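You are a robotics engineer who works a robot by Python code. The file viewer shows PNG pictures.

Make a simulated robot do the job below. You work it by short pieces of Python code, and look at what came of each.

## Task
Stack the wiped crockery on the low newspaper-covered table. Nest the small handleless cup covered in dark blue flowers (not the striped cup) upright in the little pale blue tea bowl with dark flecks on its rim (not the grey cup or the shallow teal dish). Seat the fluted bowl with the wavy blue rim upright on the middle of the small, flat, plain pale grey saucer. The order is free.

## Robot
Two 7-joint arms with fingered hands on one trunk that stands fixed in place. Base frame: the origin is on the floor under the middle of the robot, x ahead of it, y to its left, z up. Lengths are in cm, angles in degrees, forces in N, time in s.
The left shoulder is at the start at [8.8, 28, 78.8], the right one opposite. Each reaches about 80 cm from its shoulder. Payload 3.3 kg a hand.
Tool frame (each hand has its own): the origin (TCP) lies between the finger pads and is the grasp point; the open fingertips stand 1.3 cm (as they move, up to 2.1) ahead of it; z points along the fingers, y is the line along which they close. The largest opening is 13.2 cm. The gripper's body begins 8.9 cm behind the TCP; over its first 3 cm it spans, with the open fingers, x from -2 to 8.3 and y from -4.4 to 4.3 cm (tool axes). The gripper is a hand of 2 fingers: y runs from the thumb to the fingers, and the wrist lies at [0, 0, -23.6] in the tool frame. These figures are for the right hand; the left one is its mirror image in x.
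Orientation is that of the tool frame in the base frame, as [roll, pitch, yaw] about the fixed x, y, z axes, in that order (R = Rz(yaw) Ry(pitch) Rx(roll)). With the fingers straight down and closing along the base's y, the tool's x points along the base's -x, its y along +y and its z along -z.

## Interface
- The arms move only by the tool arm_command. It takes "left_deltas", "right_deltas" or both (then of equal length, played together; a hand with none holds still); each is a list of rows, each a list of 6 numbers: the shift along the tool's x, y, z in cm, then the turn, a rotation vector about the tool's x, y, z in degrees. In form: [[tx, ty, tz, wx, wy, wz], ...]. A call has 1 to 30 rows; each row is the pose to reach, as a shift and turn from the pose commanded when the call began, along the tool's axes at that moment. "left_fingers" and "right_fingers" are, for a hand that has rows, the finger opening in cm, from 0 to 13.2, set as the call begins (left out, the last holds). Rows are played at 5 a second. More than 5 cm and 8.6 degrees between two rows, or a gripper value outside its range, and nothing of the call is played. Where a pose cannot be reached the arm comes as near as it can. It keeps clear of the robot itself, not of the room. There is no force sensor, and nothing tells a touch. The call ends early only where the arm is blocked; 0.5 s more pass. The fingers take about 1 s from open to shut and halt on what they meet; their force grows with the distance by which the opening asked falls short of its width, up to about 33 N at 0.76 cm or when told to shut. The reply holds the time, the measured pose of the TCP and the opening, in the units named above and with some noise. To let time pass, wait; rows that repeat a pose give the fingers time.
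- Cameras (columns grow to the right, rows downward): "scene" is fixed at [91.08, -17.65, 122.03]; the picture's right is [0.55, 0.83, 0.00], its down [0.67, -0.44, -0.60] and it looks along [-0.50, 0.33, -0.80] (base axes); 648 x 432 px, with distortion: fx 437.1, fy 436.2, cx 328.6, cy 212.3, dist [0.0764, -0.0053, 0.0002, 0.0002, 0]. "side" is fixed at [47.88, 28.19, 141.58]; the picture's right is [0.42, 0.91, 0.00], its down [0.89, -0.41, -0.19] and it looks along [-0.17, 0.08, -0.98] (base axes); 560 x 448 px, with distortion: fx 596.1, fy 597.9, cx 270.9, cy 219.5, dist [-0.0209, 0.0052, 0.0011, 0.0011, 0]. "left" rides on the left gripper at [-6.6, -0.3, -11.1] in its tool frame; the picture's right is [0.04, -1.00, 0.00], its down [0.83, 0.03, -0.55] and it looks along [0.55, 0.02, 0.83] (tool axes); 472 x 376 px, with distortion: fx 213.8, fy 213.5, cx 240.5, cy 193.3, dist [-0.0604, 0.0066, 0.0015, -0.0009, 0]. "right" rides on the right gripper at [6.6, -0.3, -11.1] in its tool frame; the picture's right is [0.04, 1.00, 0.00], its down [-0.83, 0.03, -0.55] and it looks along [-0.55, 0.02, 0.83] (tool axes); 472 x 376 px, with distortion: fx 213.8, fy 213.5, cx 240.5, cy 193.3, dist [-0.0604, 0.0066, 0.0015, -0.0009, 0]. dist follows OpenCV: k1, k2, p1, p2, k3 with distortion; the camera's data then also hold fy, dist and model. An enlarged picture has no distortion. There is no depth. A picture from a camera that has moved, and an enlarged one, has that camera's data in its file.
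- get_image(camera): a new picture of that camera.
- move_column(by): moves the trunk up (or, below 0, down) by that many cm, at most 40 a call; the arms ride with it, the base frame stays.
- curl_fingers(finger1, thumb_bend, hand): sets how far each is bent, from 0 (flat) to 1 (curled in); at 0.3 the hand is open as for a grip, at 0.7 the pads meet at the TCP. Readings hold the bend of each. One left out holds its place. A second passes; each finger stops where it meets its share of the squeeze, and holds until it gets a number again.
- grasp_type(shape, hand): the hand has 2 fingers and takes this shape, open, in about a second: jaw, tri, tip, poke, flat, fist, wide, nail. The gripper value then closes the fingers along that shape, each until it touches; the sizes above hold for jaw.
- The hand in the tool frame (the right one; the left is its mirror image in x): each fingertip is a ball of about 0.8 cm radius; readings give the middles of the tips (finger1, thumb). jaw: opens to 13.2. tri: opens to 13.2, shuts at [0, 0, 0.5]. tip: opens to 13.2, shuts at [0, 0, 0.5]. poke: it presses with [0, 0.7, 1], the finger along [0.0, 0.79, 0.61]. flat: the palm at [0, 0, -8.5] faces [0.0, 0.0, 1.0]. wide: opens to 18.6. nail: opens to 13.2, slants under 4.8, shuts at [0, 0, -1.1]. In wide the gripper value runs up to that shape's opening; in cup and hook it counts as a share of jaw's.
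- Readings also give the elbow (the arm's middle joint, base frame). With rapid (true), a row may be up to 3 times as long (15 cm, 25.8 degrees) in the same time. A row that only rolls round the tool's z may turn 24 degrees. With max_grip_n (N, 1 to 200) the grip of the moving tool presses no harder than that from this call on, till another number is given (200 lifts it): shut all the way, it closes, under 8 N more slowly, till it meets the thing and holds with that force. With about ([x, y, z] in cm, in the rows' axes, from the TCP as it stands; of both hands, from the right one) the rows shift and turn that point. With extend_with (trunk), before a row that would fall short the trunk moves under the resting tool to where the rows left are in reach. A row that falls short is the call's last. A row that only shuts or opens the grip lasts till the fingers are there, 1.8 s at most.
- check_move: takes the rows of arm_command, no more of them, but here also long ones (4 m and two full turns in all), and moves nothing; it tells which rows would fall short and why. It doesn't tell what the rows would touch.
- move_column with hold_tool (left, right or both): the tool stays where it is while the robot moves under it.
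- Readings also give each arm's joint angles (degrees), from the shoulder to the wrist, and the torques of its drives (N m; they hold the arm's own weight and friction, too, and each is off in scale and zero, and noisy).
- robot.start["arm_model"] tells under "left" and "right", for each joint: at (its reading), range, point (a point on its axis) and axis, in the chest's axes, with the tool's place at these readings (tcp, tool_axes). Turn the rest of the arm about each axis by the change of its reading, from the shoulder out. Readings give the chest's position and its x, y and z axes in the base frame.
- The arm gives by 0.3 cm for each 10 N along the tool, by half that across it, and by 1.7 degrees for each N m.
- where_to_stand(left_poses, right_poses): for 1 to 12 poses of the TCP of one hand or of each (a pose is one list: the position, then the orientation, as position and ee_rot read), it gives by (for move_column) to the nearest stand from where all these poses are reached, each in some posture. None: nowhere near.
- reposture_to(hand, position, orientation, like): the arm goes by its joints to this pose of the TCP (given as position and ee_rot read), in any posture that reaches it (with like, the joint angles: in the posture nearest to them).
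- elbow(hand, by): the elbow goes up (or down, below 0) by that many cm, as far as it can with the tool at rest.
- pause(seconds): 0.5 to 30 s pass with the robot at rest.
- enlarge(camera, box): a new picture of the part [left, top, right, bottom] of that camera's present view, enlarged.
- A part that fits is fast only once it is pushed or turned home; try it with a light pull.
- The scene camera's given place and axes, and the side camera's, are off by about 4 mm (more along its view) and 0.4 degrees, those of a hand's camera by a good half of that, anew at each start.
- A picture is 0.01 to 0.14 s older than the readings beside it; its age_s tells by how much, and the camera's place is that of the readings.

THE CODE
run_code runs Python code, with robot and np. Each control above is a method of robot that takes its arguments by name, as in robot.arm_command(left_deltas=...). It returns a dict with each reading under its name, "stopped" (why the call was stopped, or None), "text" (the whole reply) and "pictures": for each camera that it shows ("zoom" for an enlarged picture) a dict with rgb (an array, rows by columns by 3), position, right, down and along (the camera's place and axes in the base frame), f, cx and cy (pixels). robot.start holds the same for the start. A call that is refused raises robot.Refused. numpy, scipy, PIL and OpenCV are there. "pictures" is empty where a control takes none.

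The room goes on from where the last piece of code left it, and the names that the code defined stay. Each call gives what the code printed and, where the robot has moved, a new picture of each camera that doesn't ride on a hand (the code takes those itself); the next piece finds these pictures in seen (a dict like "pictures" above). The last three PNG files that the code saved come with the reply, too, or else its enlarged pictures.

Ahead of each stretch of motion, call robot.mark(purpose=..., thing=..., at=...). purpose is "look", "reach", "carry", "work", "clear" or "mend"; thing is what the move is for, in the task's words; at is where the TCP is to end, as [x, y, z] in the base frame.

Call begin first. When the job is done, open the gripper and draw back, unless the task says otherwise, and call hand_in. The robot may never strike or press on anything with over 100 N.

Request:
begin()

```text
The code runs in /workdir/runs/start0.
time: 0.0
left_position: [29.78, 36.7, 64.74]
left_ee_rot: [180.0, -0.2, -180.0]
left_gripper_width: 13.19
left_shape: jaw
left_bend: [0.3, 0.3]
left_fingertips: [[-0.03, 7.4, 0.48], [0.0, -7.53, 0.44]]
left_joint angles: [16.8, 130.7, 24.5, 140.7, -65.0, 38.7, -110.4]
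left_joint torques: [5.43, 5.92, 2.96, -2.6, 0.07, -0.04, 0.0]
left_elbow: [12.14, 49.19, 98.41]
right_position: [56.11, -28.02, 39.25]
right_ee_rot: [180.0, -0.1, -180.0]
right_gripper_width: 13.16
right_shape: jaw
right_bend: [0.3, 0.3]
right_fingertips: [[0.0, 7.32, 0.54], [0.01, -7.39, 0.45]]
right_joint angles: [109.8, 15.6, -124.9, 53.3, -61.3, 20.4, 42.8]
right_joint torques: [15.98, 0.11, 3.42, -1.62, -0.08, -0.12, -0.12]
right_elbow: [37.27, -33.56, 77.23]
trunk travel left (down, up): [-7.5, 68.6]
chest position: [7.18, 0.06, 79.59]
chest axes: [[0.944, -0.0001, -0.3301], [0.0, 1.0, -0.0004], [0.3301, 0.0003, 0.944]]
at 0 s; pictures: scene, side
```

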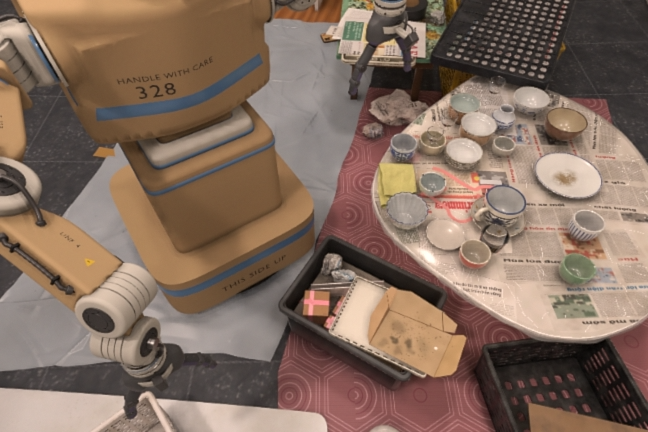

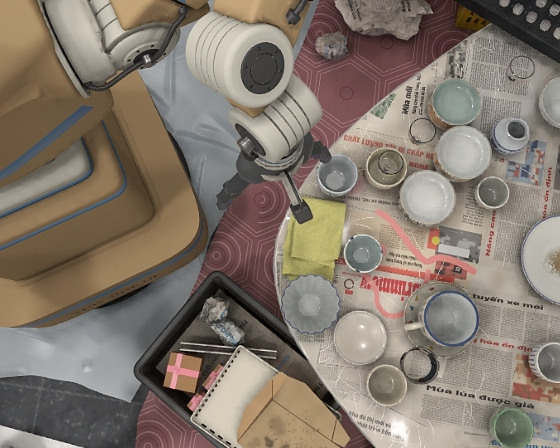

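```python
from PIL import Image
import cv2, json
print(robot.start.keys())
print(json.dumps(robot.start['arm_model'],default=str))
for k,v in robot.start['pictures'].items(): print(k,{a:b for a,b in v.items() if a!='rgb'})
z1=robot.enlarge(camera='scene',box=[370,70,550,220])
z2=robot.enlarge(camera='scene',box=[370,160,550,290])
z3=robot.enlarge(camera='side',box=[265,130,425,370])
for z in (z1,z2,z3):
    p=z['pictures']['zoom']; print(p['rgb'].shape,{a:b for a,b in p.items() if a!='rgb'})
```

```text
dict_keys(['stopped', 'text', 'time', 'left_position', 'left_ee_rot', 'left_gripper_width', 'left_shape', 'left_bend', 'left_fingertips', 'left_joint angles', 'left_joint torques', 'left_elbow', 'right_position', 'right_ee_rot', 'right_gripper_width', 'right_shape', 'right_bend', 'right_fingertips', 'right_joint angles', 'right_joint torques', 'right_elbow', 'trunk travel left (down, up)', 'chest position', 'chest axes', 'pictures', 'arm_model'])
{"left": {"at": [16.76, 130.73, 24.46, 140.65, -64.96, 38.72, -110.36], "range": [[-66.0, 170.0], [-23.0, 147.0], [-147.0, 147.0], [2.0, 144.0], [-84.0, 84.0], [-115.0, 115.0], [-172.0, 172.0]], "point": [[1.85, 21.39, -0.18], [1.85, 27.99, -0.18], [0.19, 34.61, 5.28], [-1.47, 49.29, 19.61], [12.59, 35.06, 19.49], [18.34, 36.6, 15.66], [20.17, 36.61, 10.47]], "axis": [[0.0001, -1.0, -0.0003], [0.9568, 0.0, 0.2907], [0.1898, -0.7575, -0.6246], [0.5967, 0.5942, -0.5394], [-0.4827, -0.2712, -0.8327], [-0.3283, 0.9375, -0.1151], [-0.3316, -0.0003, 0.9434]], "slides": [false, false, false, false, false, false, false], "tcp": [26.18, 36.61, -6.64], "tool_axes": [[-0.9434, 0.0, -0.3316], [-0.0001, 1.0, 0.0003], [0.3316, 0.0003, -0.9434]]}, "right": {"at": [109.77, 15.61, -124.89, 53.27, -61.27, 20.42, 42.77], "range": [[-66.0, 170.0],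 [-23.0, 147.0], [-147.0, 147.0], [2.0, 144.0], [-84.0, 84.0], [-115.0, 115.0], [-172.0, 172.0]], "point": [[1.86, -21.45, -0.19], [1.86, -28.05, -0.2], [9.77, -30.4, 2.67], [29.37, -33.65, 8.05], [47.85, -26.25, 6.12], [51.63, -28.06, 0.41], [53.44, -28.05, -4.78]], "axis": [[0.0001, -1.0, -0.0003], [0.3406, 0.0004, -0.9402], [0.9056, -0.2691, 0.328], [-0.1347, 0.5506, 0.8238], [0.4851, -0.6883, 0.5394], [0.6929, 0.6789, 0.2431], [0.3307, 0.0004, -0.9437]], "slides": [false, false, false, false, false, false, false], "tcp": [59.44, -28.05, -21.89], "tool_axes": [[-0.9437, 0.0002, -0.3307], [0.0, 1.0, 0.0004], [0.3307, 0.0004, -0.9437]]}}
scene {'position': array([ 91.08, -17.65, 122.03]), 'right': array([0.5507, 0.8347, 0.    ]), 'down': array([ 0.6659, -0.4393, -0.603 ]), 'along': array([-0.5033,  0.332 , -0.7978]), 'f': 437.1, 'cx': 328.6, 'cy': 212.3, 'fy': 436.2, 'dist': array([ 0.0764, -0.0053,  0.0002,  0.0002,  0.    ]), 'model': 'radial', 'age_s': 0.039}
right {'position': array([ 49.44, -28.22,  50.29]), 'right': array([-4.140e-02,  9.992e-01,  7.000e-04]), 'down': array([0.8337, 0.0341, 0.5511]), 'along': array([ 0.5506,  0.0234, -0.8344]), 'f': 213.8, 'cx': 240.5, 'cy': 193.3, 'fy': 213.5, 'dist': array([-0.0604,  0.0066,  0.0015, -0.0009,  0.    ]), 'model': 'radial', 'age_s': 0.035}
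left {'position': array([36.33, 36.27, 75.57]), 'right': array([-0.0411, -0.9992,  0.0013]), 'down': array([-0.8318,  0.0349,  0.5539]), 'along': array([-0.5535,  0.0216, -0.8326]), 'f': 213.8, 'cx': 240.5, 'cy': 193.3, 'fy': 213.5, 'dist': array([-0.0604,  0.0066,  0.0015, -0.0009,  0.    ]), 'model': 'radial', 'age_s': 0.033}
side {'position': array([ 47.88,  28.19, 141.58]), 'right': array([0.422 , 0.9066, 0.    ]), 'down': array([ 0.8898, -0.4142, -0.1913]), 'along': array([-0.1734,  0.0807, -0.9815]), 'f': 596.1, 'cx': 270.9, 'cy': 219.5, 'fy': 597.9, 'dist': array([-0.0209,  0.0052,  0.0011,  0.0011,  0.    ]), 'model': 'radial', 'age_s': 0.023}
(436, 648, 3) {'position': array([ 91.08, -17.65, 122.03]), 'right': array([0.5507, 0.8347, 0.    ]), 'down': array([ 0.6659, -0.4393, -0.603 ]), 'along': array([-0.5033,  0.332 , -0.7978]), 'f': 1279.2, 'cx': -54.1, 'cy': 413.6, 'age_s': 0.039}
(436, 648, 3) {'position': array([ 91.08, -17.65, 122.03]), 'right': array([0.5507, 0.8347, 0.    ]), 'down': array([ 0.6659, -0.4393, -0.603 ]), 'along': array([-0.5033,  0.332 , -0.7978]), 'f': 1468.3, 'cx': -110.4, 'cy': 175.5, 'age_s': 0.039}
(445, 560, 3) {'position': array([ 47.88,  28.19, 141.58]), 'right': array([0.422 , 0.9066, 0.    ]), 'down': array([ 0.8898, -0.4142, -0.1913]), 'along': array([-0.1734,  0.0807, -0.9815]), 'f': 1107.8, 'cx': 142.0, 'cy': 166.1, 'age_s': 0.023}
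at 0 s; pictures: 002_zoom.png, 003_zoom.png, 004_zoom.png
```

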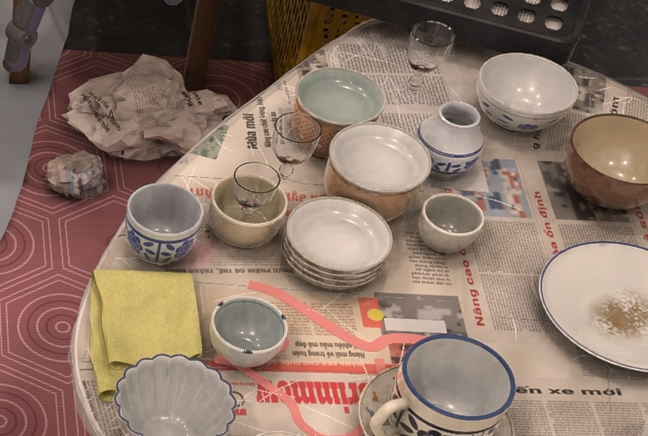

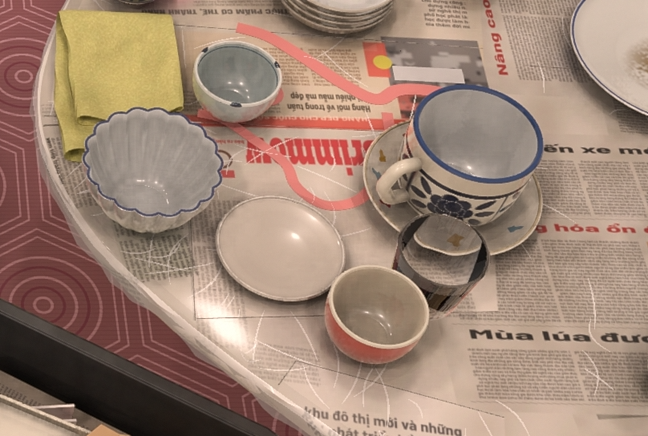

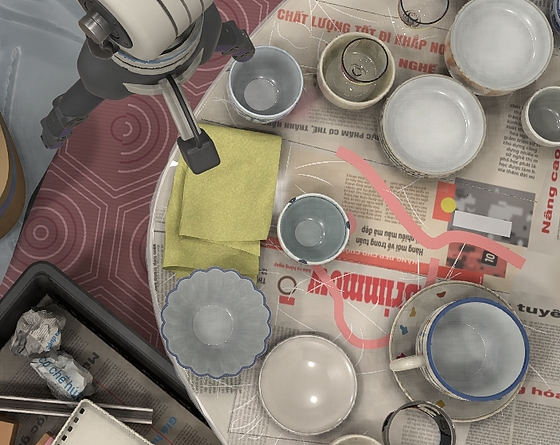

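```python
def ray(p,u,v):
    fx=p['f']; fy=p.get('fy',fx)
    if p.get('dist') is not None:
        K=np.array([[fx,0,p['cx']],[0,fy,p['cy']],[0,0,1.]])
        x,y=cv2.undistortPoints(np.array([[[u,v]]],float),K,np.array(p['dist'],float))[0,0]
    else: x,y=(u-p['cx'])/fx,(v-p['cy'])/fy
    d=x*np.array(p['right'])+y*np.array(p['down'])+np.array(p['along'])
    return np.array(p['position'],float),d/np.linalg.norm(d)
def onz(p,u,v,z):
    o,d=ray(p,u,v); return o+d*(z-o[2])/d[2]
def proj(p,P):
    P=np.atleast_2d(P)-np.array(p['position'])
    c=np.stack([P@p['right'],P@p['down'],P@p['along']],1)
    x=c[:,0]/c[:,2]; y=c[:,1]/c[:,2]
    if p.get('dist') is not None:
        k1,k2,p1,p2,k3=p['dist']; r2=x*x+y*y; s=1+k1*r2+k2*r2*r2+k3*r2**3
        x,y=x*s+2*p1*x*y+p2*(r2+2*x*x), y*s+p1*(r2+2*y*y)+2*p2*x*y
    return np.stack([p['f']*x+p['cx'],p.get('fy',p['f'])*y+p['cy']],1)
def tri(obs):
    A=np.zeros((3,3));b=np.zeros(3);R=[]
    for p,u,v in obs:
        o,d=ray(p,u,v);M=np.eye(3)-np.outer(d,d);A+=M;b+=M@o;R.append((o,d))
    X=np.linalg.solve(A,b)
    return X,[round(float(np.linalg.norm(np.cross(X-o,d))),2) for o,d in R]
def zoom(cam,c,w):
    h=w*(2/3 if cam=='scene' else .8)
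    return robot.enlarge(camera=cam,box=[int(c[0]-w/2),int(c[1]-h/2),int(c[0]+w/2),int(c[1]+h/2)])['pictures']['zoom']
Z={}
for n,cs,cd in [('cup',(403,147),(337,175)),('tea',(432,183),(363,253)),('flu',(407,210),(310,305)),('sau',(445,235),(360,337))]:
    Z[n]=(zoom('scene',cs,100),zoom('side',cd,96))
def save(name,ims):
    H=max(i.shape[0] for i in ims)
    Image.fromarray(np.hstack([np.pad(i,((0,H-i.shape[0]),(0,0),(0,0))) for i in ims])).save(name)
for n in ['cup','tea','flu']: save(n+'.png',[Z[n][0]['rgb'],Z[n][1]['rgb']])
for n in Z: print(n,[(z['rgb'].shape,z['f'],z['cx'],z['cy']) for z in Z[n]])
```

```text
cup [((436, 648, 3), 2846.8, -157.6, 645.4), ((445, 560, 3), 3451.2, -103.0, 482.8)]
tea [((436, 648, 3), 2846.8, -344.4, 412.1), ((445, 560, 3), 3454.9, -254.2, 32.1)]
flu [((436, 648, 3), 2840.0, -182.5, 236.3), ((445, 560, 3), 3458.6, 53.1, -269.0)]
sau [((436, 648, 3), 2846.8, -427.6, 73.7), ((445, 560, 3), 3451.2, -236.4, -453.3)]
at 0 s; pictures: cup.png, tea.png, flu.png
```

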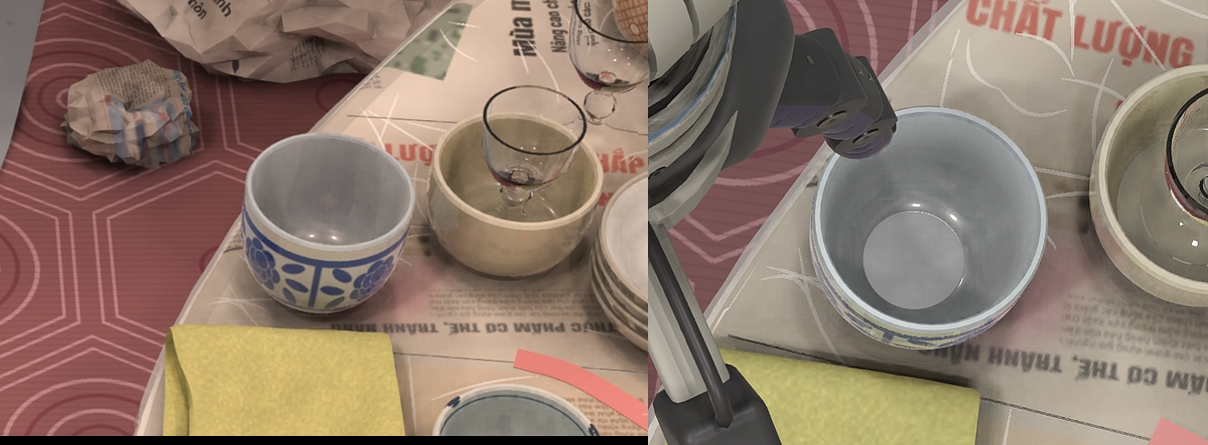

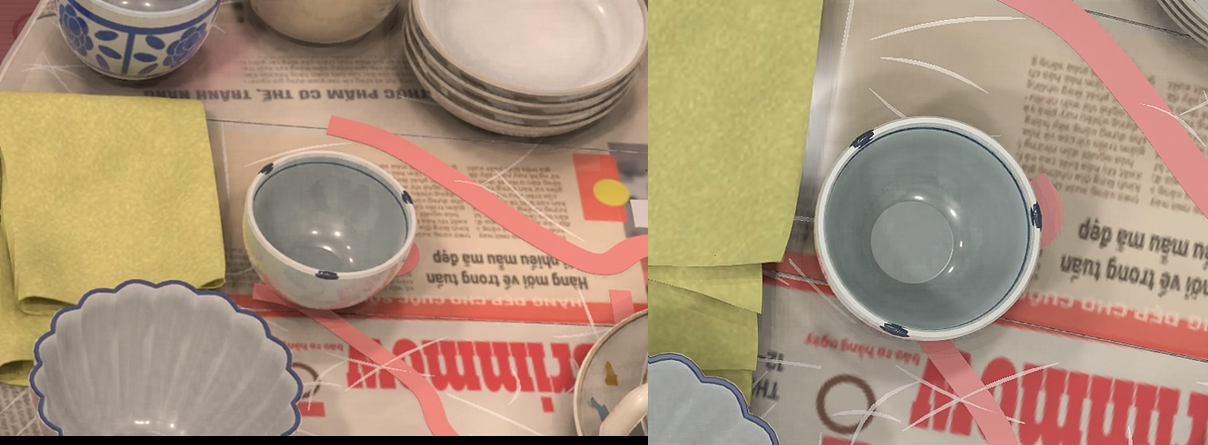

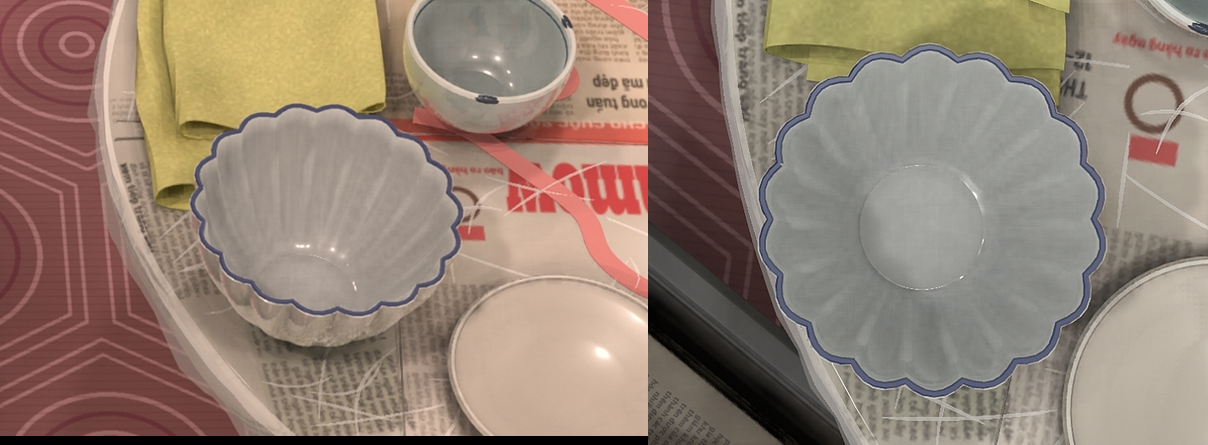

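```python
save('sau.png',[Z['sau'][0]['rgb'],Z['sau'][1]['rgb']])
zz=robot.enlarge(camera='scene',box=[480,130,648,330])['pictures']['zoom']
zs=robot.enlarge(camera='side',box=[360,230,560,448])['pictures']['zoom']
save('rest.png',[zz['rgb'],zs['rgb']])
save('hands.png',[robot.start['pictures']['left']['rgb'],robot.start['pictures']['right']['rgb']])
print(tri([(Z['cup'][0],330,193),(Z['cup'][1],931-648,220)]))
print(tri([(Z['tea'][0],331,214),(Z['tea'][1],930-648,227)]))
print(tri([(Z['flu'][0],327,209),(Z['flu'][1],932-648,220)]))
print('flecks',tri([(Z['tea'][0],326,274),(Z['tea'][1],895-648,330)]),tri([(Z['tea'][0],408,197),(Z['tea'][1],1036-648,215)]),tri([(Z['tea'][0],266,168),(Z['tea'][1],862-648,139)]))
```

```text
(array([25.75413312, 52.0149942 , 32.59394413]), [0.37, 0.37])
(array([41.15527784, 49.8721043 , 31.42813913]), [0.44, 0.44])
(array([45.53782454, 36.77660515, 33.75164132]), [0.37, 0.37])
flecks (array([43.65393107, 47.3273676 , 31.66563149]), [0.44, 0.44]) (array([42.26891514, 53.12888271, 31.53954309]), [0.41, 0.41]) (array([37.71174224, 49.17252321, 31.54827369]), [0.39, 0.39])
at 0 s; pictures: sau.png, rest.png, hands.png
```

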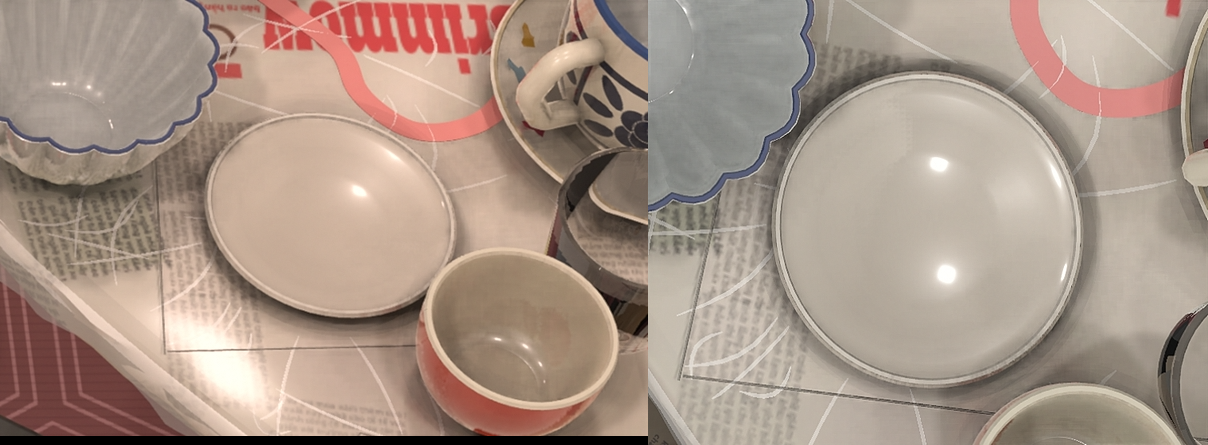

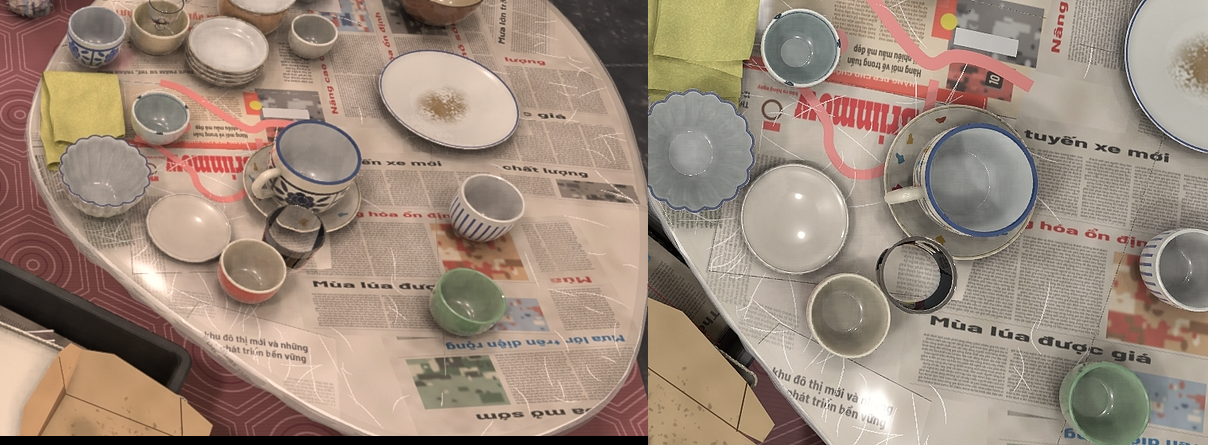

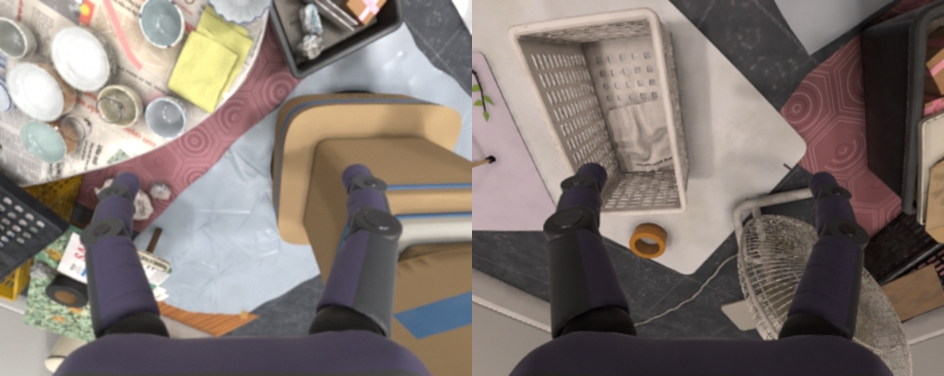

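```python
L0={}
for n,c in [('cup',(165,115)),('tea',(165,32)),('flu',(235,32))]:
    L0[n]=zoom('left',c,80)
    print(n,L0[n]['rgb'].shape,{a:b for a,b in L0[n].items() if a!='rgb'})
save('l0.png',[L0[n]['rgb'] for n in L0])
```

```text
cup (376, 472, 3) {'position': array([36.33, 36.27, 75.57]), 'right': array([-0.0411, -0.9992,  0.0013]), 'down': array([-0.8318,  0.0349,  0.5539]), 'along': array([-0.5535,  0.0216, -0.8326]), 'f': 1183.3, 'cx': 665.3, 'cy': 634.4, 'age_s': 0.033}
tea (376, 472, 3) {'position': array([36.33, 36.27, 75.57]), 'right': array([-0.0411, -0.9992,  0.0013]), 'down': array([-0.8318,  0.0349,  0.5539]), 'along': array([-0.5535,  0.0216, -0.8326]), 'f': 1068.5, 'cx': 635.8, 'cy': 1040.8, 'age_s': 0.033}
flu (376, 472, 3) {'position': array([36.33, 36.27, 75.57]), 'right': array([-0.0411, -0.9992,  0.0013]), 'down': array([-0.8318,  0.0349,  0.5539]), 'along': array([-0.5535,  0.0216, -0.8326]), 'f': 1111.3, 'cx': 265.1, 'cy': 1066.5, 'age_s': 0.033}
at 0 s; pictures: l0.png
```

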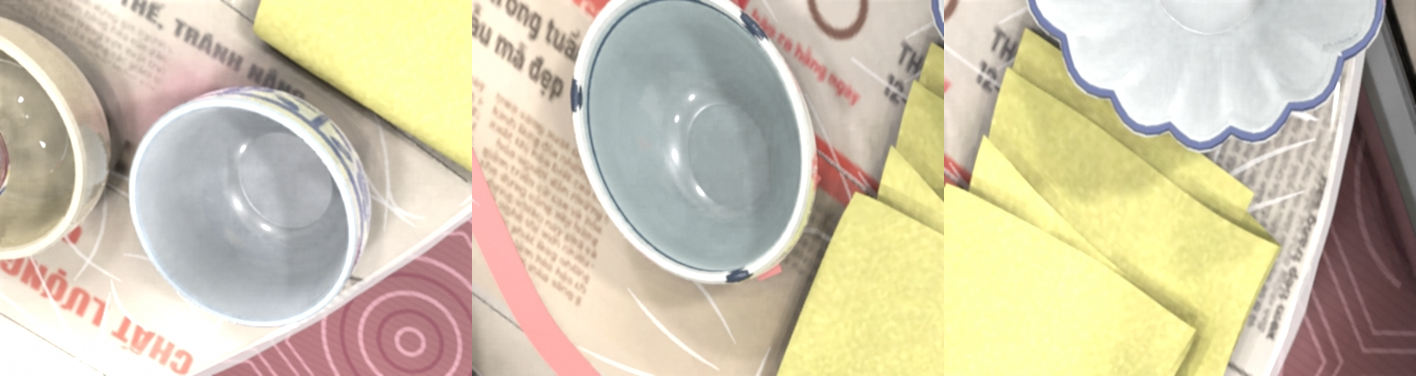

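```python
from scipy.optimize import least_squares
print('corner',tri([(Z['sau'][0],166,351),(Z['sau'][1],682-648,377)]))
print('cloth corner',tri([(Z['cup'][0],389,335),(Z['cup'][1],979-648,392)]),tri([(Z['cup'][0],389,335),(L0['cup'],255,33)]))
print('fleck L', tri([(Z['tea'][0],408,197),(L0['tea'],577-472,97)]),tri([(Z['tea'][1],1036-648,215),(L0['tea'],577-472,97)]))
print('fleck L', tri([(Z['tea'][0],266,168),(L0['tea'],738-472,275)]),tri([(Z['tea'][1],862-648,139),(L0['tea'],738-472,275)]))
print('fleck L', tri([(Z['tea'][0],326,274),(L0['tea'],757-472,28)]),tri([(Z['tea'][1],895-648,330),(L0['tea'],757-472,28)]))
def fitc(p,pts,z):
    P=np.array([onz(p,u,v,z) for u,v in pts])[:,:2]
    A=np.c_[2*P,np.ones(len(P))];s=np.linalg.lstsq(A,(P**2).sum(1),rcond=None)[0]
    r=np.sqrt(s[2]+s[0]**2+s[1]**2)
    return np.round([s[0],s[1],r,np.std(np.linalg.norm(P-s[:2],axis=1))],2)
def sh(pts,dx): return [(u-dx,v) for u,v in pts]
R={'cup':[(Z['cup'][0],[(244,186),(320,133),(416,200),(340,253),(265,150),(390,155),(395,237),(270,231)]),
          (Z['cup'][1],sh([(815,220),(930,107),(1047,220),(930,335),(1013,139),(1013,301),(849,301)],648)),
          (L0['cup'],[(130,190),(228,96),(362,225),(270,326),(165,118),(325,140),(335,300),(170,280)])],
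   'tea':[(Z['tea'][0],[(245,207),(325,151),(417,222),(335,280),(268,167),(393,177),(392,264),(272,258)]),
          (Z['tea'][1],sh([(818,227),(930,116),(1042,227),(930,339),(1009,148),(851,148),(851,306),(1009,306)],648)),
          (L0['tea'],sh([(572,90),(725,283),(815,165),(620,222),(790,243),(778,50),(600,18)],472))],
   'flu':[(Z['flu'][0],[(190,205),(300,103),(464,215),(355,315),(240,119),(418,137),(442,277),(226,278)]),
          (Z['flu'][1],sh([(758,245),(925,43),(1106,240),(930,397),(815,85),(1083,120),(1050,352),(823,358)],648))],
   'sau':[(Z['sau'][0],[(205,200),(310,113),(457,230),(350,316),(240,133),(410,145),(425,294),(245,276)]),
          (Z['sau'][1],sh([(775,228),(928,71),(1084,228),(930,386),(819,118),(1039,118),(1039,339),(820,339)],648))]}
for n,zs in [('cup',[32,33,34]),('tea',[30.5,31.5,32.5]),('flu',[32.5,33.5,34.5]),('sau',[27,28,29,30])]:
    for z in zs: print(n,z,[fitc(p,pts,z).tolist() for p,pts in R[n]])
```

```text
corner (array([55.73801968, 33.67485859, 27.69792352]), [0.42, 0.42])
cloth corner (array([30.95692782, 51.87940877, 28.08981967]), [0.3, 0.3]) (array([31.48289602, 50.82928285, 29.23241434]), [0.01, 0.01])
fleck L (array([42.77149687, 51.87184397, 32.91825914]), [0.12, 0.12]) (array([42.83680721, 53.07043232, 31.16324085]), [0.5, 0.5])
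fleck L (array([38.2387344 , 48.06991667, 32.81440141]), [0.12, 0.12]) (array([38.16740671, 49.21845163, 30.57512117]), [0.48, 0.48])
fleck L (array([44.07725637, 46.13410781, 32.98283909]), [0.07, 0.07]) (array([44.14055757, 46.96139836, 32.19433748]), [0.58, 0.58])
cup 32 [[25.01, 52.26, 3.85, 0.01], [25.88, 52.4, 3.85, 0.04], [25.93, 51.58, 4.03, 0.04]]
cup 33 [[25.74, 51.48, 3.8, 0.01], [26.08, 52.18, 3.81, 0.04], [26.17, 51.23, 3.93, 0.04]]
cup 34 [[26.48, 50.71, 3.76, 0.01], [26.28, 51.96, 3.78, 0.04], [26.41, 50.88, 3.84, 0.04]]
tea 30.5 [[40.34, 50.2, 3.62, 0.06], [41.41, 50.37, 3.64, 0.04], [42.01, 49.35, 3.77, 0.06]]
tea 31.5 [[40.9, 49.46, 3.58, 0.06], [41.47, 50.17, 3.6, 0.04], [41.89, 49.06, 3.68, 0.06]]
tea 32.5 [[41.45, 48.72, 3.54, 0.06], [41.52, 49.97, 3.57, 0.04], [41.76, 48.77, 3.6, 0.06]]
flu 32.5 [[44.51, 37.32, 5.43, 0.06], [45.71, 37.19, 5.52, 0.06]]
flu 33.5 [[45.03, 36.7, 5.37, 0.06], [45.73, 37.11, 5.47, 0.06]]
flu 34.5 [[45.55, 36.09, 5.31, 0.06], [45.75, 37.02, 5.42, 0.06]]
sau 27 [[53.81, 43.61, 4.99, 0.03], [55.22, 43.37, 5.03, 0.05]]
sau 28 [[54.2, 42.96, 4.94, 0.03], [55.16, 43.24, 4.99, 0.05]]
sau 29 [[54.6, 42.32, 4.89, 0.03], [55.09, 43.11, 4.94, 0.05]]
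sau 30 [[54.99, 41.68, 4.84, 0.03], [55.03, 42.98, 4.9, 0.05]]
at 0 s; pictures: none, as the robot has not moved
```

```python
zh=zoom('scene',(385,52),150)
zr=zoom('side',(275,170),150)
save('hand.png',[zh['rgb'],zr['rgb']])
S0=robot.start['pictures']
def Rof(rot):
    from scipy.spatial.transform import Rotation as Ro
    return Ro.from_euler('xyz',rot,degrees=True).as_matrix()
from scipy.spatial.transform import Rotation as Ro
Rl=Rof(robot.start['left_ee_rot']);pl=np.array(robot.start['left_position'])
tips=np.array([pl+Rl@np.array(t) for t in robot.start['left_fingertips']])
print(tips,proj(zh,tips),proj(zr,tips))
for n,a,b in [('red',(475,251),(387,385)),('mug',(506,200),(451,318)),('ring',(495,233),(419,366)),('beige',(433,138),(386,167)),('glass',(434,131),(391,162)),('stack',(464,150),(428,196)),('handle',(478,213),(411,326))]:
    print(n,tri([(S0['scene'],*a),(S0['side'],*b)]))
```

```text
[[29.8083243  44.1        64.2598982 ]
 [29.77846411 29.17       64.30000268]] [[429.53428307 260.86449656]
 [190.74071789 360.45605719]] [[452.41137479 189.05397192]
 [ 75.57676338 358.03357185]]
red (array([63.85093609, 42.87830098, 32.38557592]), [0.55, 0.55])
mug (array([58.07200084, 57.84284609, 35.6287491 ]), [0.47, 0.47])
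ring (array([63.19348891, 49.2797793 , 34.11127615]), [0.43, 0.43])
beige (array([28.19681173, 61.26857715, 31.51296689]), [0.38, 0.38])
glass (array([27.93995796, 61.65896113, 33.83774423]), [0.66, 0.66])
stack (array([36.46939318, 66.11004307, 30.71761754]), [0.48, 0.48])
handle (array([56.38423773, 51.23358132, 33.12547258]), [0.67, 0.67])
at 0 s; pictures: hand.png
```

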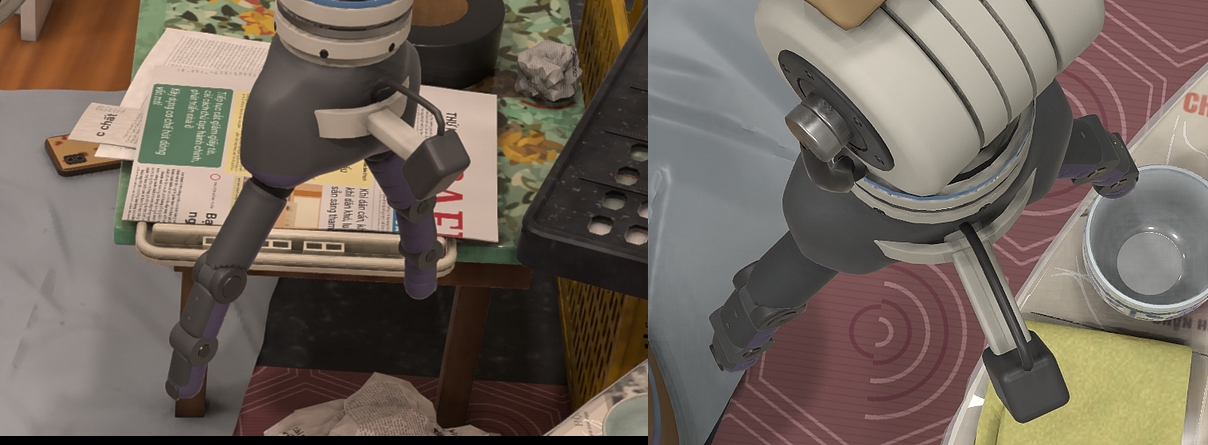

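```python
p=Z['flu'][1]; im=p['rgb'].astype(int)
m=(im[...,2]-im[...,0]>22)&(im[...,0]<100)&(im[...,2]-im[...,1]>15)
vv,uu=np.nonzero(m)
k=np.abs(np.hypot(uu-284,vv-220)-168)<16
P=np.array([onz(p,u,v,34.3) for u,v in zip(uu[k],vv[k])])
c=np.array(fitc(p,list(zip(uu[k],vv[k])),34.3)); print(c)
a=np.arctan2(P[:,1]-c[1],P[:,0]-c[0]); r=np.hypot(P[:,0]-c[0],P[:,1]-c[1])
for N in range(13,21):
    s=((r-r.mean())*np.exp(1j*N*a)).mean()*2; print(N,round(abs(s),3),round(np.degrees(np.angle(s))/N,1))
def Ryaw(d): return Ro.from_euler('z',d,degrees=True).as_matrix()@np.diag([-1.,1,-1])
CMD={'p':pl.copy(),'R':Rl.copy()}
def rows_for(poses):
    return [list(map(float,np.r_[CMD['R'].T@(np.array(p)-CMD['p']),Ro.from_matrix(CMD['R'].T@Rm).as_rotvec(degrees=True)])) for p,Rm in poses]
pl_test=[([26.2,51.3,42],Ryaw(50)),([26.2,51.3,33],Ryaw(50)),([26.2,51.3,41],Ryaw(50)),([41.6,49,41],Ryaw(50)),([41.6,49,35],Ryaw(50)),([41.6,49,43],Ryaw(50)),([45.7,36.3,43],Ryaw(50)),([45.7,36.3,33],Ryaw(50)),([45.7,36.3,39],Ryaw(50)),([55,42.3,39],Ryaw(50)),([55,42.3,33.5],Ryaw(50)),([55,42.3,48],Ryaw(50))]
print(robot.check_move(left_deltas=rows_for(pl_test))['text'])
```

```text
[45.79 36.97  5.15  0.11]
13 0.003 1.2
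14 0.005 0.8
15 0.009 11.3
16 0.006 6.1
17 0.047 -3.9
18 0.131 -4.9
19 0.038 -5.9
20 0.013 2.9
every row is in reach
left fingertips at the last pose, as now bent (base frame): [[49.3, 47.0, 47.5], [60.7, 37.4, 47.5]]
at 0 s; pictures: scene, side
```

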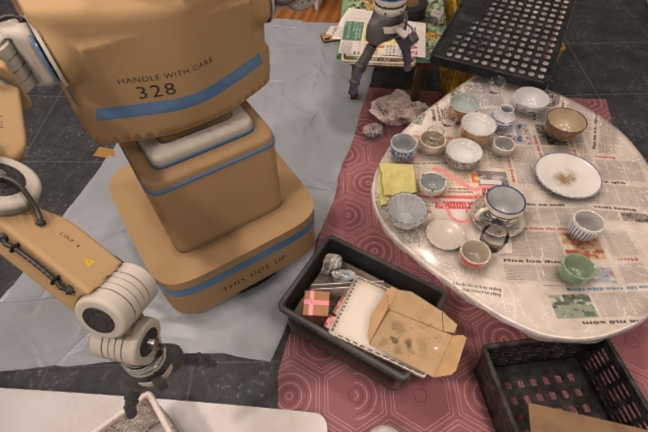

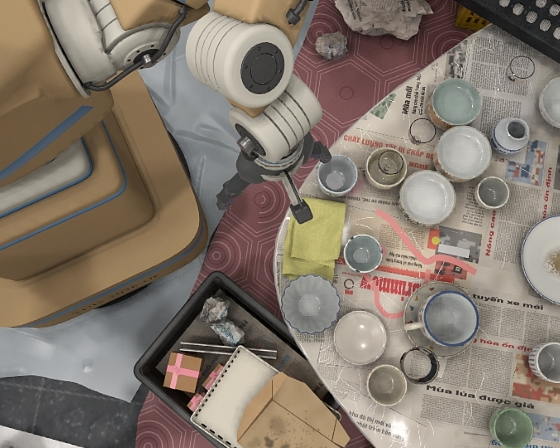

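```python
from scipy.interpolate import PchipInterpolator, CubicSpline
from scipy.spatial.transform import Slerp
def path(wps,Rend=None,vmax=3.2,wmax=7.5,nmin=3,smooth=True):
    """smooth path from the commanded pose through waypoints, eased at both ends"""
    P=np.vstack([CMD['p']]+[np.array(w,float) for w in wps])
    Rend=CMD['R'] if Rend is None else Rend
    d=np.r_[0,np.cumsum(np.maximum(np.linalg.norm(np.diff(P,axis=0),axis=1),1e-6))]
    f=PchipInterpolator(d/d[-1],P) 
    ang=np.linalg.norm(Ro.from_matrix(CMD['R'].T@Rend).as_rotvec(degrees=True))
    n=int(max(nmin,np.ceil(1.55*d[-1]/vmax),np.ceil(1.55*ang/wmax)))
    t=np.arange(1,n+1)/n; s=3*t**2-2*t**3
    sl=Slerp([0,1],Ro.from_matrix([CMD['R'],Rend]))
    return [(f(x),sl(min(x,1)).as_matrix()) for x in s]
def show(r):
    for k in ['stopped','time','left_position','left_ee_rot','left_gripper_width','left_fingertips','left_bend','left_joint angles','left_joint torques','left_elbow','chest position']: print(k,r.get(k))
def play(poses,**kw):
    global last
    r=robot.arm_command(left_deltas=rows_for(poses),**kw); last=r
    CMD['p']=np.array(poses[-1][0],float);CMD['R']=poses[-1][1]
    show(r); print('cmd',np.round(CMD['p'],2)); return r
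robot.mark(purpose='reach',thing='small handleless cup with dark blue flowers',at=[26.2,51.3,41])
r=play(path([[26.6,49.5,50],[26.2,51.3,41]],Ryaw(50)),left_fingers=11.0)
H1=robot.get_image(camera='left')['pictures']['left']
print({a:b for a,b in H1.items() if a!='rgb'})
Image.fromarray(cv2.resize(H1['rgb'],None,fx=2,fy=2,interpolation=cv2.INTER_CUBIC)).save('h1.png')
```

```text
stopped None
time 3.4
left_position [26.11, 51.14, 40.81]
left_ee_rot [-179.8, -0.2, -130.1]
left_gripper_width 10.7
left_fingertips [[-0.02, 6.24, 0.62], [-0.08, -6.4, 0.54]]
left_bend [0.37, 0.38]
left_joint angles [28.3, 99.9, -41.0, 119.6, -57.4, -6.1, -106.6]
left_joint torques [4.39, 10.05, 4.23, 0.95, 0.01, -0.09, 0.03]
left_elbow [10.03, 56.84, 82.12]
chest position [6.97, 0.03, 79.63]
cmd [26.2 51.3 41. ]
{'position': array([30.6 , 56.  , 51.82]), 'right': array([ 0.7392, -0.6736,  0.0022]), 'down': array([-0.5617, -0.6145,  0.554 ]), 'along': array([-0.3718, -0.4107, -0.8325]), 'f': 213.8, 'cx': 240.5, 'cy': 193.3, 'fy': 213.5, 'dist': array([-0.0604,  0.0066,  0.0015, -0.0009,  0.    ]), 'model': 'radial', 'age_s': 0.036}
at 3 s; pictures: scene, side, h1.png
```

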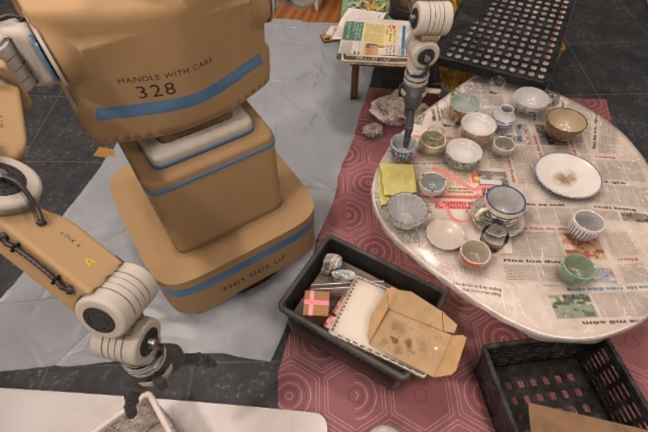

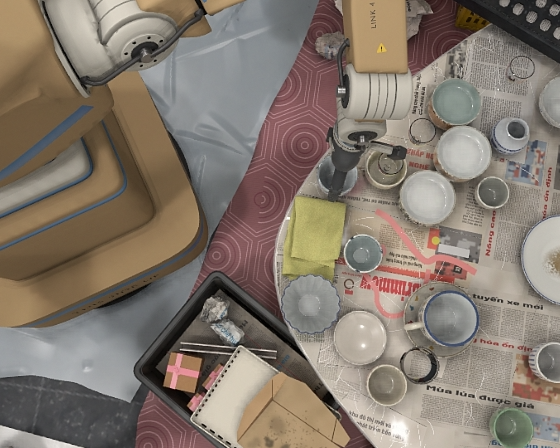

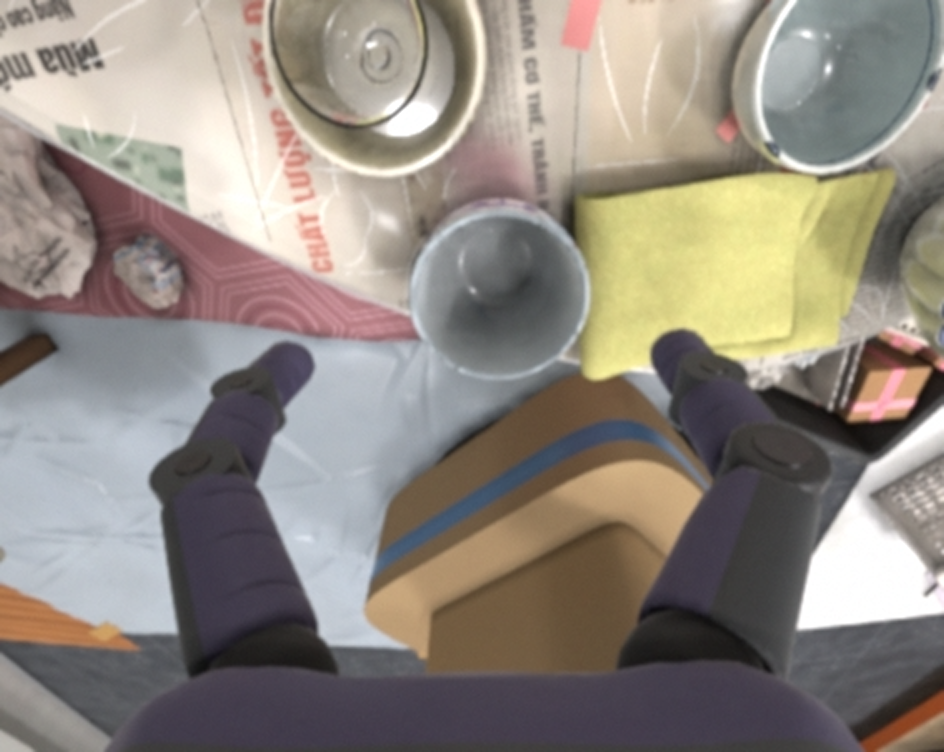

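```python
L1={'cup':zoom('left',(250,145),130),'tea':zoom('left',(412,50),118)}
save('l1.png',[L1['cup']['rgb'],L1['tea']['rgb']])
for n in L1: print({a:b for a,b in L1[n].items() if a!='rgb'})
Rm=Rof(last['left_ee_rot']);pm=np.array(last['left_position'])
tips=np.array([pm+Rm@np.array(t) for t in last['left_fingertips']]);print(tips,proj(H1,tips)*2)
zt=zoom('scene',(410,130),110); save('zt.png',[zt['rgb']]); print(proj(zt,tips))
```

```text
{'position': array([30.6 , 56.  , 51.82]), 'right': array([ 0.7392, -0.6736,  0.0022]), 'down': array([-0.5617, -0.6145,  0.554 ]), 'along': array([-0.3718, -0.4107, -0.8325]), 'f': 754.2, 'cx': 200.9, 'cy': 363.0, 'age_s': 0.036}
{'position': array([30.6 , 56.  , 51.82]), 'right': array([ 0.7392, -0.6736,  0.0022]), 'down': array([-0.5617, -0.6145,  0.554 ]), 'along': array([-0.3718, -0.4107, -0.8325]), 'f': 682.9, 'cx': -367.0, 'cy': 694.8, 'age_s': 0.036}
[[21.3500144  55.17149769 40.16815621]
 [31.05727465 47.0762309  40.29206736]] [[283.38296005 363.26953771]
 [684.28353189 349.51072767]]
[[310.71455371 102.00273562]
 [309.98417613 283.29565903]]
at 3 s; pictures: l1.png, zt.png
```

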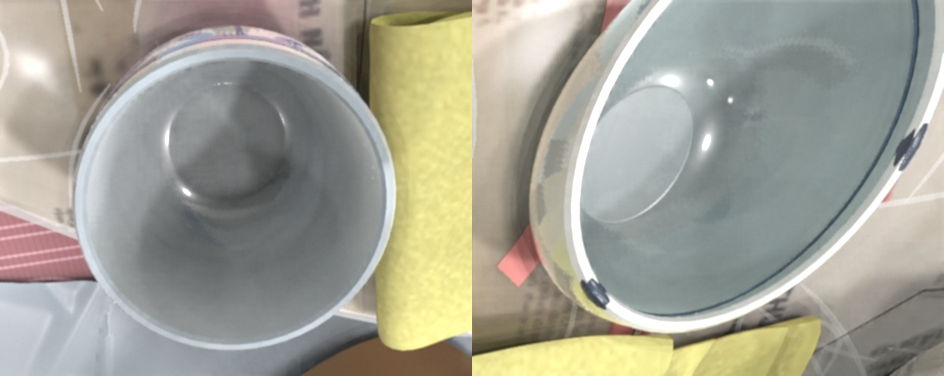

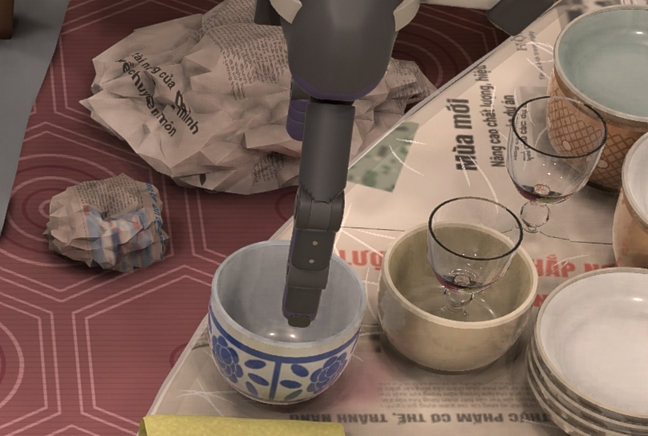

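```python
R['cup'].append((L1['cup'],[(75,205),(232,43),(395,195),(235,350),(120,88),(347,87),(352,302),(122,308)]))
R['tea'].append((L1['tea'],sh([(565,195),(600,85),(645,12),(680,332),(610,315),(780,300),(870,218),(935,115)],472)))
for z in [33,33.5,34]: print('cup',z,fitc(*R['cup'][-1],z),fitc(*R['cup'][-2],z))
for z in [31.5,32,32.5]: print('tea',z,fitc(*R['tea'][-1],z),fitc(*R['tea'][-2],z))
def camid(p):
    q=np.array(p['position'])
    return 0 if abs(q[0]-91.08)<.01 else 1 if abs(q[2]-141.58)<.01 else 2
def corr(p,x):
    i=camid(p); v=x[6*i:6*i+6]
    B=np.stack([p['right'],p['down'],p['along']],1)
    B2=B@Ro.from_rotvec(v[3:],degrees=True).as_matrix()
    q=dict(p);q['position']=np.array(p['position'])+B@v[:3];q['right'],q['down'],q['along']=B2.T
    return q
PT=[[(Z['tea'][0],326,274),(Z['tea'][1],895-648,330),(L0['tea'],757-472,28),(L1['tea'],909-472,148)],
    [(Z['tea'][0],408,197),(Z['tea'][1],1036-648,215),(L0['tea'],577-472,97)],
    [(Z['tea'][0],266,168),(Z['tea'][1],862-648,139),(L0['tea'],738-472,275),(L1['tea'],595-472,293)],
    [(Z['sau'][0],166,351),(Z['sau'][1],682-648,377)],
    [(Z['tea'][0],332,117),(H1,562/2-.25,44/2-.25)],
    [(Z['tea'][0],254,284),(L1['tea'],498-472,267)]]
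KN=[(zh,186,380,np.array([29.778,29.17,64.3])),(zh,421,282,np.array([29.808,44.1,64.26])),(zt,299,305,tips[1]),
    (H1,288/2,368/2,tips[0]),(H1,678/2,356/2,tips[1])]
names=['cup','tea','flu','sau']
def bundle():
    init={'cup':[26.2,51.3,33.5,3.8],'tea':[41.6,49,32.3,3.6],'flu':[45.7,36.3,34.3,5.35],'sau':[55,42.3,29.5,4.9]}
    x0=np.r_[np.zeros(18),np.concatenate([init[n] for n in names]),np.concatenate([tri(o)[0] for o in PT])]
    def res(x):
        e=list(x[:18]/np.array([.3,.3,.5,.3,.3,.3]*2+[.17,.17,.25,.17,.17,.17]))
        for i,n in enumerate(names):
            c=x[18+4*i:22+4*i]
            for p,pts in R[n]:
                q=corr(p,x)
                for u,v in pts: e.append((np.linalg.norm(onz(q,u,v,c[2])[:2]-c[:2])-c[3])/.12)
        for i,o in enumerate(PT):
            X=x[34+3*i:37+3*i]
            for p,u,v in o:
                oo,d=ray(corr(p,x),u,v); e+=list(np.cross(X-oo,d)/.1)
        for p,u,v,X in KN:
            oo,d=ray(corr(p,x),u,v); e+=list(np.cross(X-oo,d)/.2)
        return np.array(e)
    s=least_squares(res,x0,loss='soft_l1'); x=s.x
    print('cost',s.cost); print(np.round(x[:18].reshape(3,6),2))
    for i,n in enumerate(names): print(n,np.round(x[18+4*i:22+4*i],2))
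    print(np.round(x[34:].reshape(-1,3),2)); return x
XB=bundle()
```

```text
cup 33 [2.603e+01 4.960e+01 4.250e+00 4.000e-02] [2.617e+01 5.123e+01 3.930e+00 4.000e-02]
cup 33.5 [2.615e+01 4.977e+01 4.140e+00 4.000e-02] [2.629e+01 5.105e+01 3.890e+00 4.000e-02]
cup 34 [2.627e+01 4.994e+01 4.030e+00 4.000e-02] [2.641e+01 5.088e+01 3.840e+00 4.000e-02]
tea 31.5 [4.303e+01 4.731e+01 4.020e+00 3.000e-02] [41.89 49.06  3.68  0.06]
tea 32 [4.273e+01 4.752e+01 3.920e+00 3.000e-02] [41.82 48.92  3.64  0.06]
tea 32.5 [4.242e+01 4.774e+01 3.820e+00 3.000e-02] [41.76 48.77  3.6   0.06]
cost 15.406404900986393
[[ 0.15 -0.19 -0.52  0.32 -0.02  0.13]
 [-0.13  0.1   0.29 -0.2  -0.41  0.15]
 [ 0.04 -0.04 -0.31 -0.13 -0.05 -0.26]]
cup [26.75 50.51 35.6   3.72]
tea [41.66 48.5  34.1   3.51]
flu [45.8  35.84 36.19  5.29]
sau [54.93 41.7  31.18  4.83]
[[44.05 46.13 34.11]
 [42.75 51.71 34.19]
 [38.29 47.91 34.17]
 [55.84 32.75 30.13]
 [34.92 55.68 29.74]
 [39.17 47.71 27.71]]
at 3 s; pictures: none, as the robot has not moved
```

```python
def ortho(p,z,x0,x1,y0,y1,s=25):
    xs=np.arange(x0,x1,1/s); ys=np.arange(y1,y0,-1/s)
    X,Y=np.meshgrid(xs,ys); uv=proj(p,np.c_[X.ravel(),Y.ravel(),np.full(X.size,z)]).astype(np.float32)
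    return cv2.remap(p['rgb'],uv[:,0].reshape(X.shape),uv[:,1].reshape(X.shape),cv2.INTER_CUBIC)
La=zoom('left',(300,60),150); Lb=zoom('left',(150,85),150)
Sa=zoom('scene',(432,168),100); Da=zoom('side',(365,215),110)
ims=[ortho(corr(p,XB),29.9,26,42,46,60) for p in (La,Sa,Da)]
save('ortho.png',ims)
save('la.png',[La['rgb'],Sa['rgb']])
save('da.png',[Da['rgb'],Lb['rgb']])
```

```text
at 3 s; pictures: ortho.png, la.png, da.png
```

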